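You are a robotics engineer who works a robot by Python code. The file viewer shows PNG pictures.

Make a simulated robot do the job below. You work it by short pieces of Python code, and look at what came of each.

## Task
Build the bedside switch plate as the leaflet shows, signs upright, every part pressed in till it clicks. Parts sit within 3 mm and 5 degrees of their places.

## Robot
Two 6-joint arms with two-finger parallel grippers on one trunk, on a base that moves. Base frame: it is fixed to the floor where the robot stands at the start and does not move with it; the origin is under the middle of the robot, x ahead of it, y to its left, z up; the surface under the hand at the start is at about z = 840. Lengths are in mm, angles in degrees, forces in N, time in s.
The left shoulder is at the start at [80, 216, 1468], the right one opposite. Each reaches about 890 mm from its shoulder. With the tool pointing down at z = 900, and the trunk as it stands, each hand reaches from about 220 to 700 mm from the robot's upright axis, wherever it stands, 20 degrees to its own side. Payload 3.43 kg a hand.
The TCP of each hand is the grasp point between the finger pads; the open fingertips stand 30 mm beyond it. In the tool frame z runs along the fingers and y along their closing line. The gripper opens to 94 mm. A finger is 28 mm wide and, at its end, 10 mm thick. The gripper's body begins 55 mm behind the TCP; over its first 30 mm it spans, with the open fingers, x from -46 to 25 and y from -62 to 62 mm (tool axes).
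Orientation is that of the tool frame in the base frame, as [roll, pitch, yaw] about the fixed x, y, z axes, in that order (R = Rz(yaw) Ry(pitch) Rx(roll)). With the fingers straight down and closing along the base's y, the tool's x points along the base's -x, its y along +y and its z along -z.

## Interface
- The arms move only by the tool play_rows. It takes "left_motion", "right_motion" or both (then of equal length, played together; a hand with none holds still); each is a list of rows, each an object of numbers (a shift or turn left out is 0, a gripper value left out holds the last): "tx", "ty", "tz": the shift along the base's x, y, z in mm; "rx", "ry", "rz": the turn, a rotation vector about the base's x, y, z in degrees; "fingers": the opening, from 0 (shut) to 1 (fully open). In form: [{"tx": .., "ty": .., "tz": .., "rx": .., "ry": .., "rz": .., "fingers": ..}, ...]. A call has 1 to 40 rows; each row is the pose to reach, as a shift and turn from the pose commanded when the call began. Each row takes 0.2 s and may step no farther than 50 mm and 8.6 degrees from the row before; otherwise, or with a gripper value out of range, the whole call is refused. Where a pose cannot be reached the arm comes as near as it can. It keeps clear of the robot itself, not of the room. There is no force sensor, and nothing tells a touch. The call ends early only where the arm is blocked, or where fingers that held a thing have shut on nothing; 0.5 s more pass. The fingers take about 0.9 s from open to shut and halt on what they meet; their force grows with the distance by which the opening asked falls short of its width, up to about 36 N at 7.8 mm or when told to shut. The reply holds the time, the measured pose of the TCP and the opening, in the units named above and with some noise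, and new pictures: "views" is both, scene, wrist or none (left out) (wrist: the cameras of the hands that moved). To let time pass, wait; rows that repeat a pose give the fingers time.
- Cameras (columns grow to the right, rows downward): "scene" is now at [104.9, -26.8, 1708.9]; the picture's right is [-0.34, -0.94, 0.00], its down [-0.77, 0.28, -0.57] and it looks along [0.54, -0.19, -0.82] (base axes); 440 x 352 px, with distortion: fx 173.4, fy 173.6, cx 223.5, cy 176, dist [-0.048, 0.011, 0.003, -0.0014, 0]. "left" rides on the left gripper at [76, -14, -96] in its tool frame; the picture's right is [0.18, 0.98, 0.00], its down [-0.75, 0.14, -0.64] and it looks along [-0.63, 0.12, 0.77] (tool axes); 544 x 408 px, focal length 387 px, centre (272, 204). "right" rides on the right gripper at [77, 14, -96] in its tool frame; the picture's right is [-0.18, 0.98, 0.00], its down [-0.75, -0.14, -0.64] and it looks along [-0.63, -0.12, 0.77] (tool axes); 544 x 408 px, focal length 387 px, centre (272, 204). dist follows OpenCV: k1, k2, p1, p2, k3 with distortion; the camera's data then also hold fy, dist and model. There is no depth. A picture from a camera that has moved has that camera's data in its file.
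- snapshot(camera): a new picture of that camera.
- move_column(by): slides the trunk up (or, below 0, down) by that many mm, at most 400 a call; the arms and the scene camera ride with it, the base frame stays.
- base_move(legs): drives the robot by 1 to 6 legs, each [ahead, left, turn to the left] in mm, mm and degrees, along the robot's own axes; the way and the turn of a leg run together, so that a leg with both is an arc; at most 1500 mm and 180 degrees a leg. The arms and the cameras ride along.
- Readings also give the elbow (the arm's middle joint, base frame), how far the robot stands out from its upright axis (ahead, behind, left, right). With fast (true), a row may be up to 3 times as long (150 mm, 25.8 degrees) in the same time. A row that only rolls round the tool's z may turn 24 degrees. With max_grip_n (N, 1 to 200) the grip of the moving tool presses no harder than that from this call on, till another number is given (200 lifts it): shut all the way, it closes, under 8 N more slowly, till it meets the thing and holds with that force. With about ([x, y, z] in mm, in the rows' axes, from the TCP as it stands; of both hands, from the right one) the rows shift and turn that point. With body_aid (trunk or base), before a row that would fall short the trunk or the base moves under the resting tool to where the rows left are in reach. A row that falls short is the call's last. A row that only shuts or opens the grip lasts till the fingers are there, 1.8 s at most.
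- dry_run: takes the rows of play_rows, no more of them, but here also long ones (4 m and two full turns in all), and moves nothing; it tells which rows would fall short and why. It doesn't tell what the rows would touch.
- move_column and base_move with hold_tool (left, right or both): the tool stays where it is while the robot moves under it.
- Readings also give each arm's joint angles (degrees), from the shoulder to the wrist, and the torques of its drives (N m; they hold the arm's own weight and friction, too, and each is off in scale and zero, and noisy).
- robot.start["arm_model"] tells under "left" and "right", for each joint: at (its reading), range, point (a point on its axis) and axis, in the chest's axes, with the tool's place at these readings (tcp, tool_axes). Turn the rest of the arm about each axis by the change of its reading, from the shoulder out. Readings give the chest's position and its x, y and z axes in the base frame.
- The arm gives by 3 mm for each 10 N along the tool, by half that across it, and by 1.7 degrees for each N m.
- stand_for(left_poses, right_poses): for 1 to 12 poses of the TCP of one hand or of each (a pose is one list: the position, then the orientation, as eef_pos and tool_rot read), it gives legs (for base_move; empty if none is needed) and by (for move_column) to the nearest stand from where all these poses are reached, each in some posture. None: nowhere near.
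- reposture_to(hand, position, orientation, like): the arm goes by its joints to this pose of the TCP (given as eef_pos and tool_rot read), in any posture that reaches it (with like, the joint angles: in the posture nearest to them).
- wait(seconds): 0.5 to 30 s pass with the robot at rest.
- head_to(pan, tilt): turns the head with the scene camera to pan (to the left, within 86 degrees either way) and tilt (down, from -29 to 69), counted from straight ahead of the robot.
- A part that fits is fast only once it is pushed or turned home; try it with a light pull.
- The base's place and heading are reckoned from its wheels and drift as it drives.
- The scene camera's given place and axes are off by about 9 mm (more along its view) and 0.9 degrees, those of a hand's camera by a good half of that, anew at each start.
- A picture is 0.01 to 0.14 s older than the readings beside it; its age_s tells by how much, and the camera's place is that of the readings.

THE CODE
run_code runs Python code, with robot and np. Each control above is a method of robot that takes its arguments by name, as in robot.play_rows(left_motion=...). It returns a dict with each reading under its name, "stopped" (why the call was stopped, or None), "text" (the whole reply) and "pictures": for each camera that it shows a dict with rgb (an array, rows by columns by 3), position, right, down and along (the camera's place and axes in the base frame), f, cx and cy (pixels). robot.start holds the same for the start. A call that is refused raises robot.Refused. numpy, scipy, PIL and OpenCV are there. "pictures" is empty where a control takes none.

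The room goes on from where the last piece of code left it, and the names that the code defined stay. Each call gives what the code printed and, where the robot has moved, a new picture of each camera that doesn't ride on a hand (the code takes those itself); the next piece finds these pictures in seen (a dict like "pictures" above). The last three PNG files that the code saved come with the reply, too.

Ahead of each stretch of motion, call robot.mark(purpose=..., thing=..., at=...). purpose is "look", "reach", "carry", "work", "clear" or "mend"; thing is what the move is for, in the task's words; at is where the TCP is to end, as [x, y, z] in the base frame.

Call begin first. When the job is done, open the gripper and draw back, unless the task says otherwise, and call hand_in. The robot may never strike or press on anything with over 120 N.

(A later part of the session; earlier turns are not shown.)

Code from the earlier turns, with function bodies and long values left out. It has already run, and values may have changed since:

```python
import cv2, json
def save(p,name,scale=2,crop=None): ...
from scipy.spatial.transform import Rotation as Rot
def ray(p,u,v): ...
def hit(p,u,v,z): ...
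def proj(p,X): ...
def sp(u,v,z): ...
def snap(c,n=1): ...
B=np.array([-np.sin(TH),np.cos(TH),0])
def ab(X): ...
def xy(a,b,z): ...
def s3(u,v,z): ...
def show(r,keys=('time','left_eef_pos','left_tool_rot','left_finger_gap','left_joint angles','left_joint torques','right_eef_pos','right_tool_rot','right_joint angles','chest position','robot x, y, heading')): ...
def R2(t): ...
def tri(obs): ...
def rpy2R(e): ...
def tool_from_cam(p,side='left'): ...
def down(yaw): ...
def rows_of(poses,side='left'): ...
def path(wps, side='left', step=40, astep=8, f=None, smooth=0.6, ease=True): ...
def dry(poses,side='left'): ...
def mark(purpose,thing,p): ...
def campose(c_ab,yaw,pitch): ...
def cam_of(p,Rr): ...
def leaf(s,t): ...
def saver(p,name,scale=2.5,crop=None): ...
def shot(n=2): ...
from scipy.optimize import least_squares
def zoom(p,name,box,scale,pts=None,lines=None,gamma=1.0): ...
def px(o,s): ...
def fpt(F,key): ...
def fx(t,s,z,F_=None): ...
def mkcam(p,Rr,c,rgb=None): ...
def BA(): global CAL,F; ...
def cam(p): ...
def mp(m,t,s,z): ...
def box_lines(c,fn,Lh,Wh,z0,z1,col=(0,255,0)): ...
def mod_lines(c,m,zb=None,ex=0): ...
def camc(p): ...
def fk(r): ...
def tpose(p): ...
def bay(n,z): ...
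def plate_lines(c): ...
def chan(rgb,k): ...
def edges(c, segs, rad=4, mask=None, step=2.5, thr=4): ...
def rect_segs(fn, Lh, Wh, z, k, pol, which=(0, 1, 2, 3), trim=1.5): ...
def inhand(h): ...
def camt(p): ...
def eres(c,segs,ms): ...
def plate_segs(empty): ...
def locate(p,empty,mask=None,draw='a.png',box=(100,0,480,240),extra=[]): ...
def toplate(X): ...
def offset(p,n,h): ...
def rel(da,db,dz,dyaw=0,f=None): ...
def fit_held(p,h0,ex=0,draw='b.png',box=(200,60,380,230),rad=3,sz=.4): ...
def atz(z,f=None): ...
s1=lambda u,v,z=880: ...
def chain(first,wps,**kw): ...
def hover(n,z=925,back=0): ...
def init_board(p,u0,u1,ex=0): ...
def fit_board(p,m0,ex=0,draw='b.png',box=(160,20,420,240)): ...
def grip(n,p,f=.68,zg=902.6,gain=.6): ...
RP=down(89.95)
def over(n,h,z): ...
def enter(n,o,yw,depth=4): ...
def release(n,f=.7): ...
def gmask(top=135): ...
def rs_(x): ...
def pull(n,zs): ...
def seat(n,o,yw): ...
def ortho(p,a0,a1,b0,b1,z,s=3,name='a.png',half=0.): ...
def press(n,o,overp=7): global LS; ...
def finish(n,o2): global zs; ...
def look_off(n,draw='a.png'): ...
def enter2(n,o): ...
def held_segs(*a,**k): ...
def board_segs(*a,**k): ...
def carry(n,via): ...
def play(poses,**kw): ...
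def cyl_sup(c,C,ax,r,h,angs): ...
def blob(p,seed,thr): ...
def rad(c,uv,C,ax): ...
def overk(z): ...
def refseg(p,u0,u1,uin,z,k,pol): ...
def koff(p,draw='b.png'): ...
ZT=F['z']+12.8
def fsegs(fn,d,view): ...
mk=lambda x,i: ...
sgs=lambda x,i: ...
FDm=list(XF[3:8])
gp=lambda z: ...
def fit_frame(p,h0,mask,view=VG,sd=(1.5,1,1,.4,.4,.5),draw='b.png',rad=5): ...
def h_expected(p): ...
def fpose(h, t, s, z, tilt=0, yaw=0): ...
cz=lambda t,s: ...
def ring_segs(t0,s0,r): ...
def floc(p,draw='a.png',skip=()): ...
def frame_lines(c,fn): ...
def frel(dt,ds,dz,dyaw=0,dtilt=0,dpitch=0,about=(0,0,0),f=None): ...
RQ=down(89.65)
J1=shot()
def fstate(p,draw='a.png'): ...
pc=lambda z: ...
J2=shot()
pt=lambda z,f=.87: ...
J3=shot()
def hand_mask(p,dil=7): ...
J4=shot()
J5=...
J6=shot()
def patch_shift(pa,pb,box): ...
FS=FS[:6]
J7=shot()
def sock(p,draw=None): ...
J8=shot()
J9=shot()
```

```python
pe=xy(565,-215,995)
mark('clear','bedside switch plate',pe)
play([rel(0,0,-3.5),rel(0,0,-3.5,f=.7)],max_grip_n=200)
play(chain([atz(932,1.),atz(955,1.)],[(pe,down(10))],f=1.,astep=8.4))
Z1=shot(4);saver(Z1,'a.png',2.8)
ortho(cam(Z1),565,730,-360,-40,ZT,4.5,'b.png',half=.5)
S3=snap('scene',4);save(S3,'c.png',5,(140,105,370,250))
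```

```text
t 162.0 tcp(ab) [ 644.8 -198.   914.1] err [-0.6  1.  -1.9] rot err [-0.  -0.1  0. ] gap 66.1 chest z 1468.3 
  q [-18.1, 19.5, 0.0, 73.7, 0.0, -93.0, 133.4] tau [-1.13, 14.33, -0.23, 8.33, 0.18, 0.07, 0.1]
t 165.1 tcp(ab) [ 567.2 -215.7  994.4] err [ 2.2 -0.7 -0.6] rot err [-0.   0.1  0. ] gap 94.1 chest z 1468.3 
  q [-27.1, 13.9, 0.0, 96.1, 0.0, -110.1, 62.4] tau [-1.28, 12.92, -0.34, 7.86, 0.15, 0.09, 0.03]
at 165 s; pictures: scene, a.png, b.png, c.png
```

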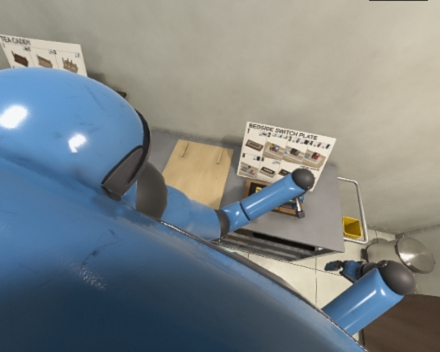

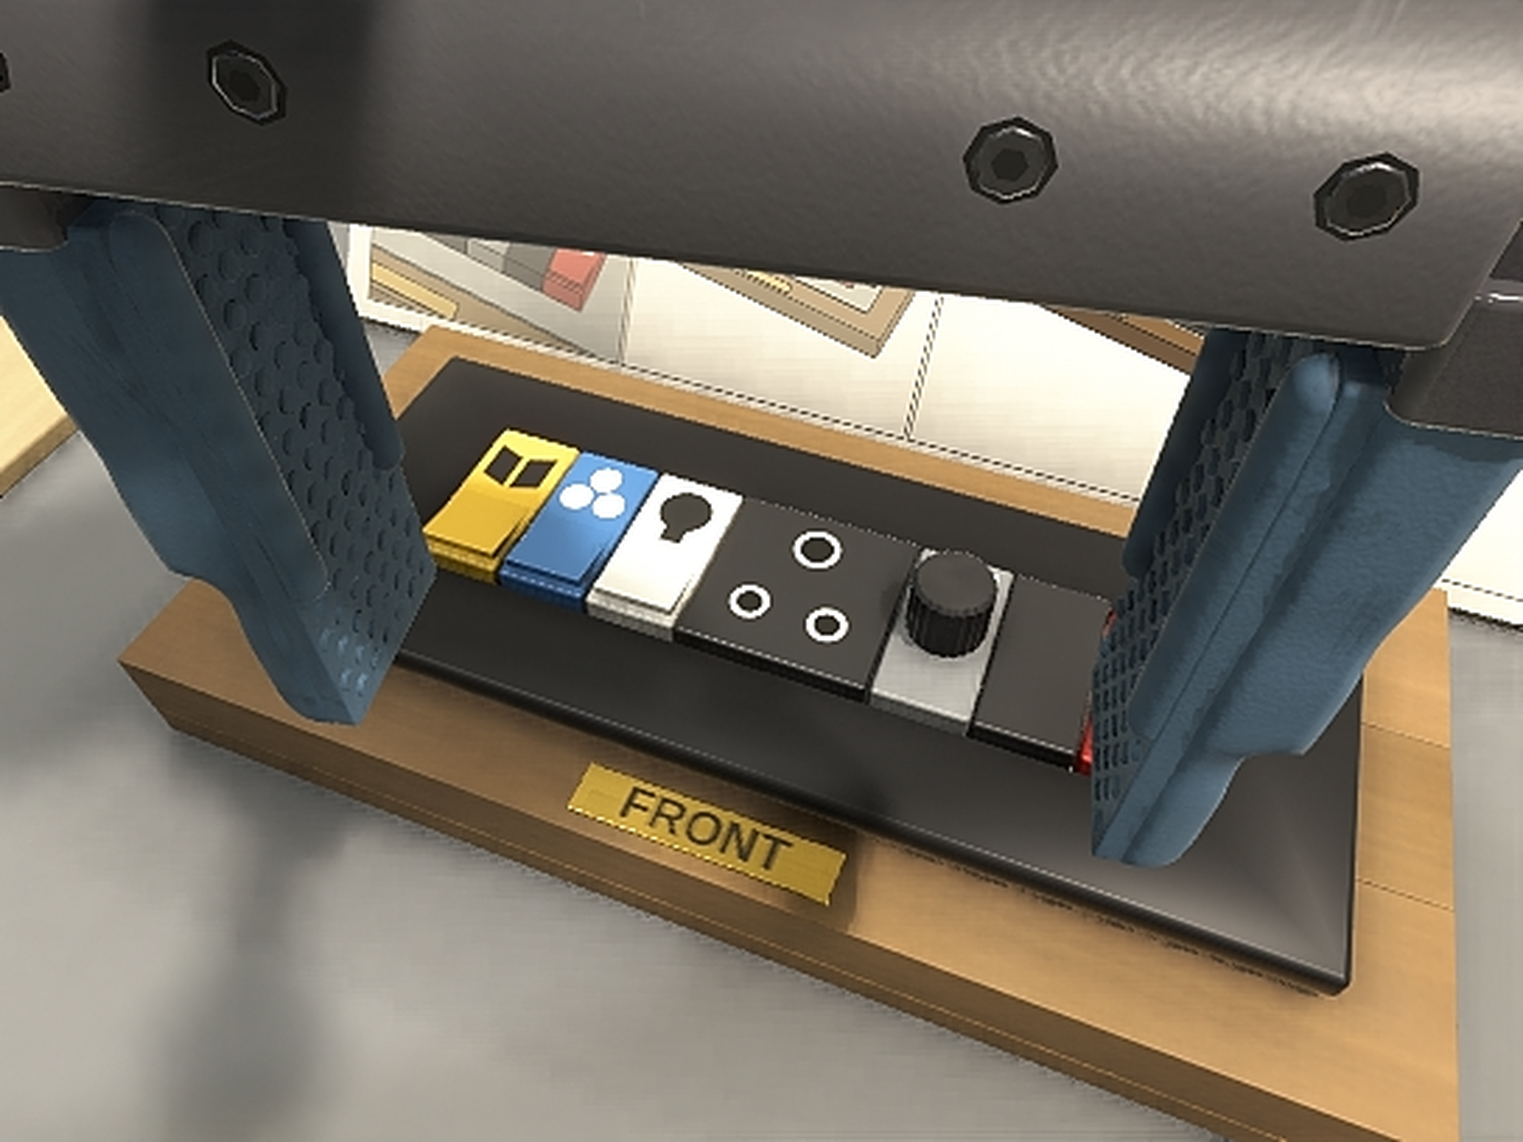

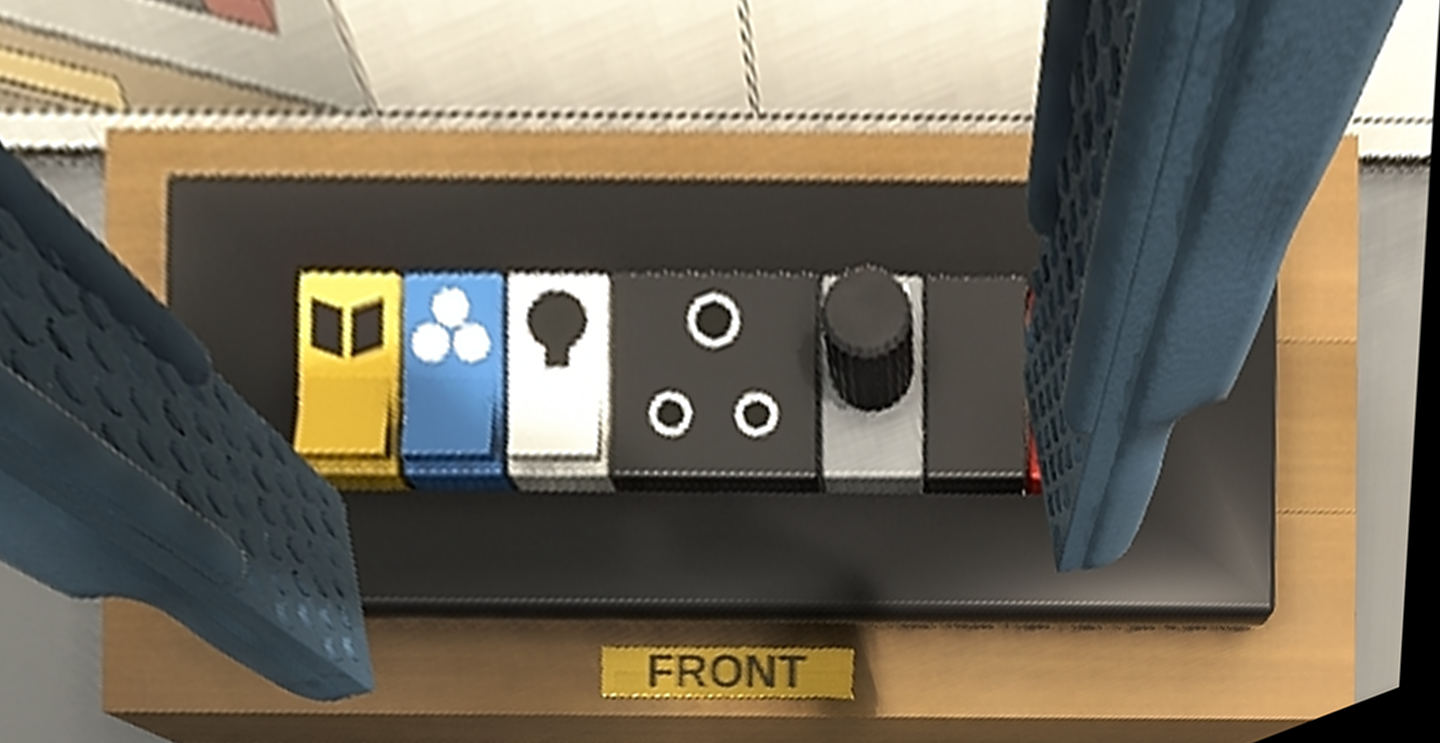

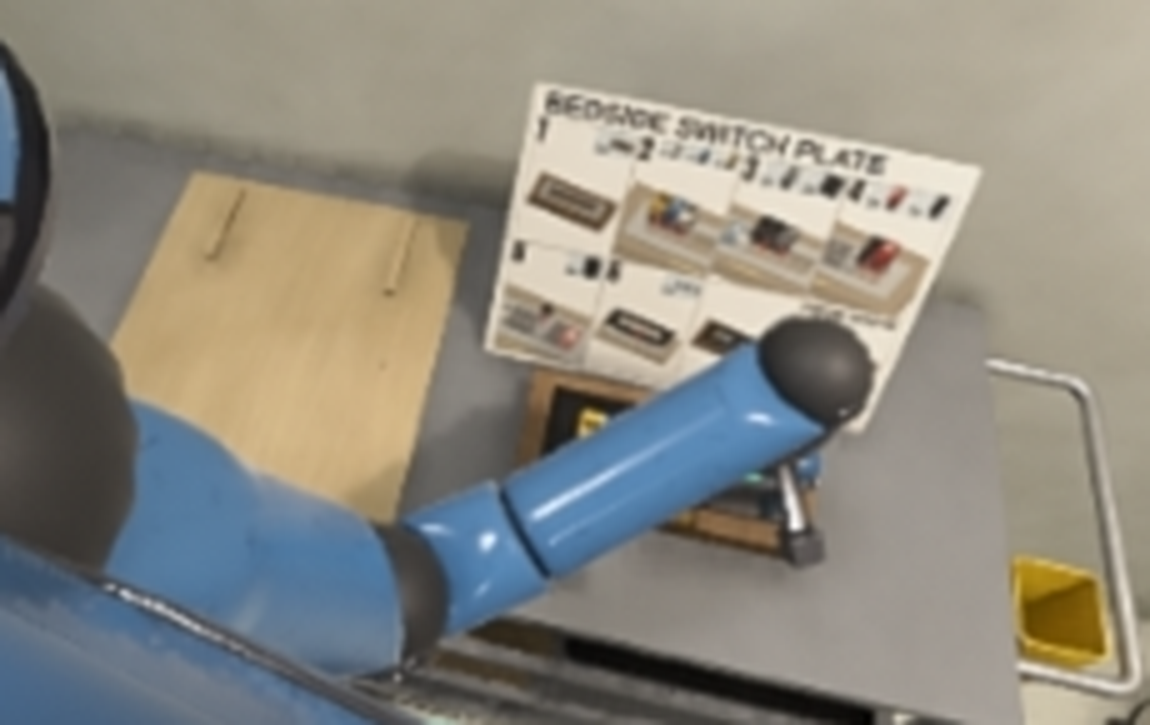

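```python
p=Z1;p0,R0=tpose(p);mask=hand_mask(p,8);zw=F['z']-F['pt'];oW=FDm[2]
def sg(x):
    fn=lambda t,s,z:fx(t+x[6]-s*np.radians(x[8]),s+x[10],F['z']+x[7]+z+s*np.radians(x[9]));oL=x[11]
    return [(fn(oW-.3,-120,7.1),fn(oW-.3,120,7.1),fn(0,0,7),'Y',-1),(fn(-oW+.3,-120,.4),fn(-oW+.3,120,.4),fn(0,0,0),'Y',-1),(fn(-44,oL,7.1),fn(44,oL,7.1),fn(0,0,7),'Y',-1),(fn(-44,-oL,7.1),fn(44,-oL,7.1),fn(0,0,7),'Y',-1)]+rect_segs(fx,F['wW'],F['wL'],zw,'S',1,which=(0,1,3))+rect_segs(fx,F['wW'],F['wL'],zw,'Y',1,which=(2,))
x=np.r_[np.zeros(11),126];mk=lambda x:mkcam(p0+x[:3],Rot.from_rotvec(x[3:6],degrees=True)*R0,CAL,p['rgb'])
for it in range(4):
    ms=edges(mk(x),sg(x),rad=5 if it<2 else 2.2,mask=mask,step=3)
    s=least_squares(lambda x:np.r_[eres(mk(x),sg(x),ms)/.7,x[:3]/.8,x[3:6]/.2,x[6:11]/[1,3,.3,1,2]],x,loss='soft_l1');x=s.x
print('camera shift',x[:6],'frame t,z,yaw,pitch,s,halfL',x[6:].round(2).tolist(),'rms',eres(mk(x),sg(x),ms).std())
```

```text
camera shift [ 0.6  0.5 -0.7  0.2  0.3 -0.1] frame t,z,yaw,pitch,s,halfL [1.55, -1.16, 0.09, 0.14, -0.12, 126.84] rms 0.140748285729885
at 165 s; pictures: none, as the robot has not moved
```

Request:
hand_in()

```text
Handed in.
```

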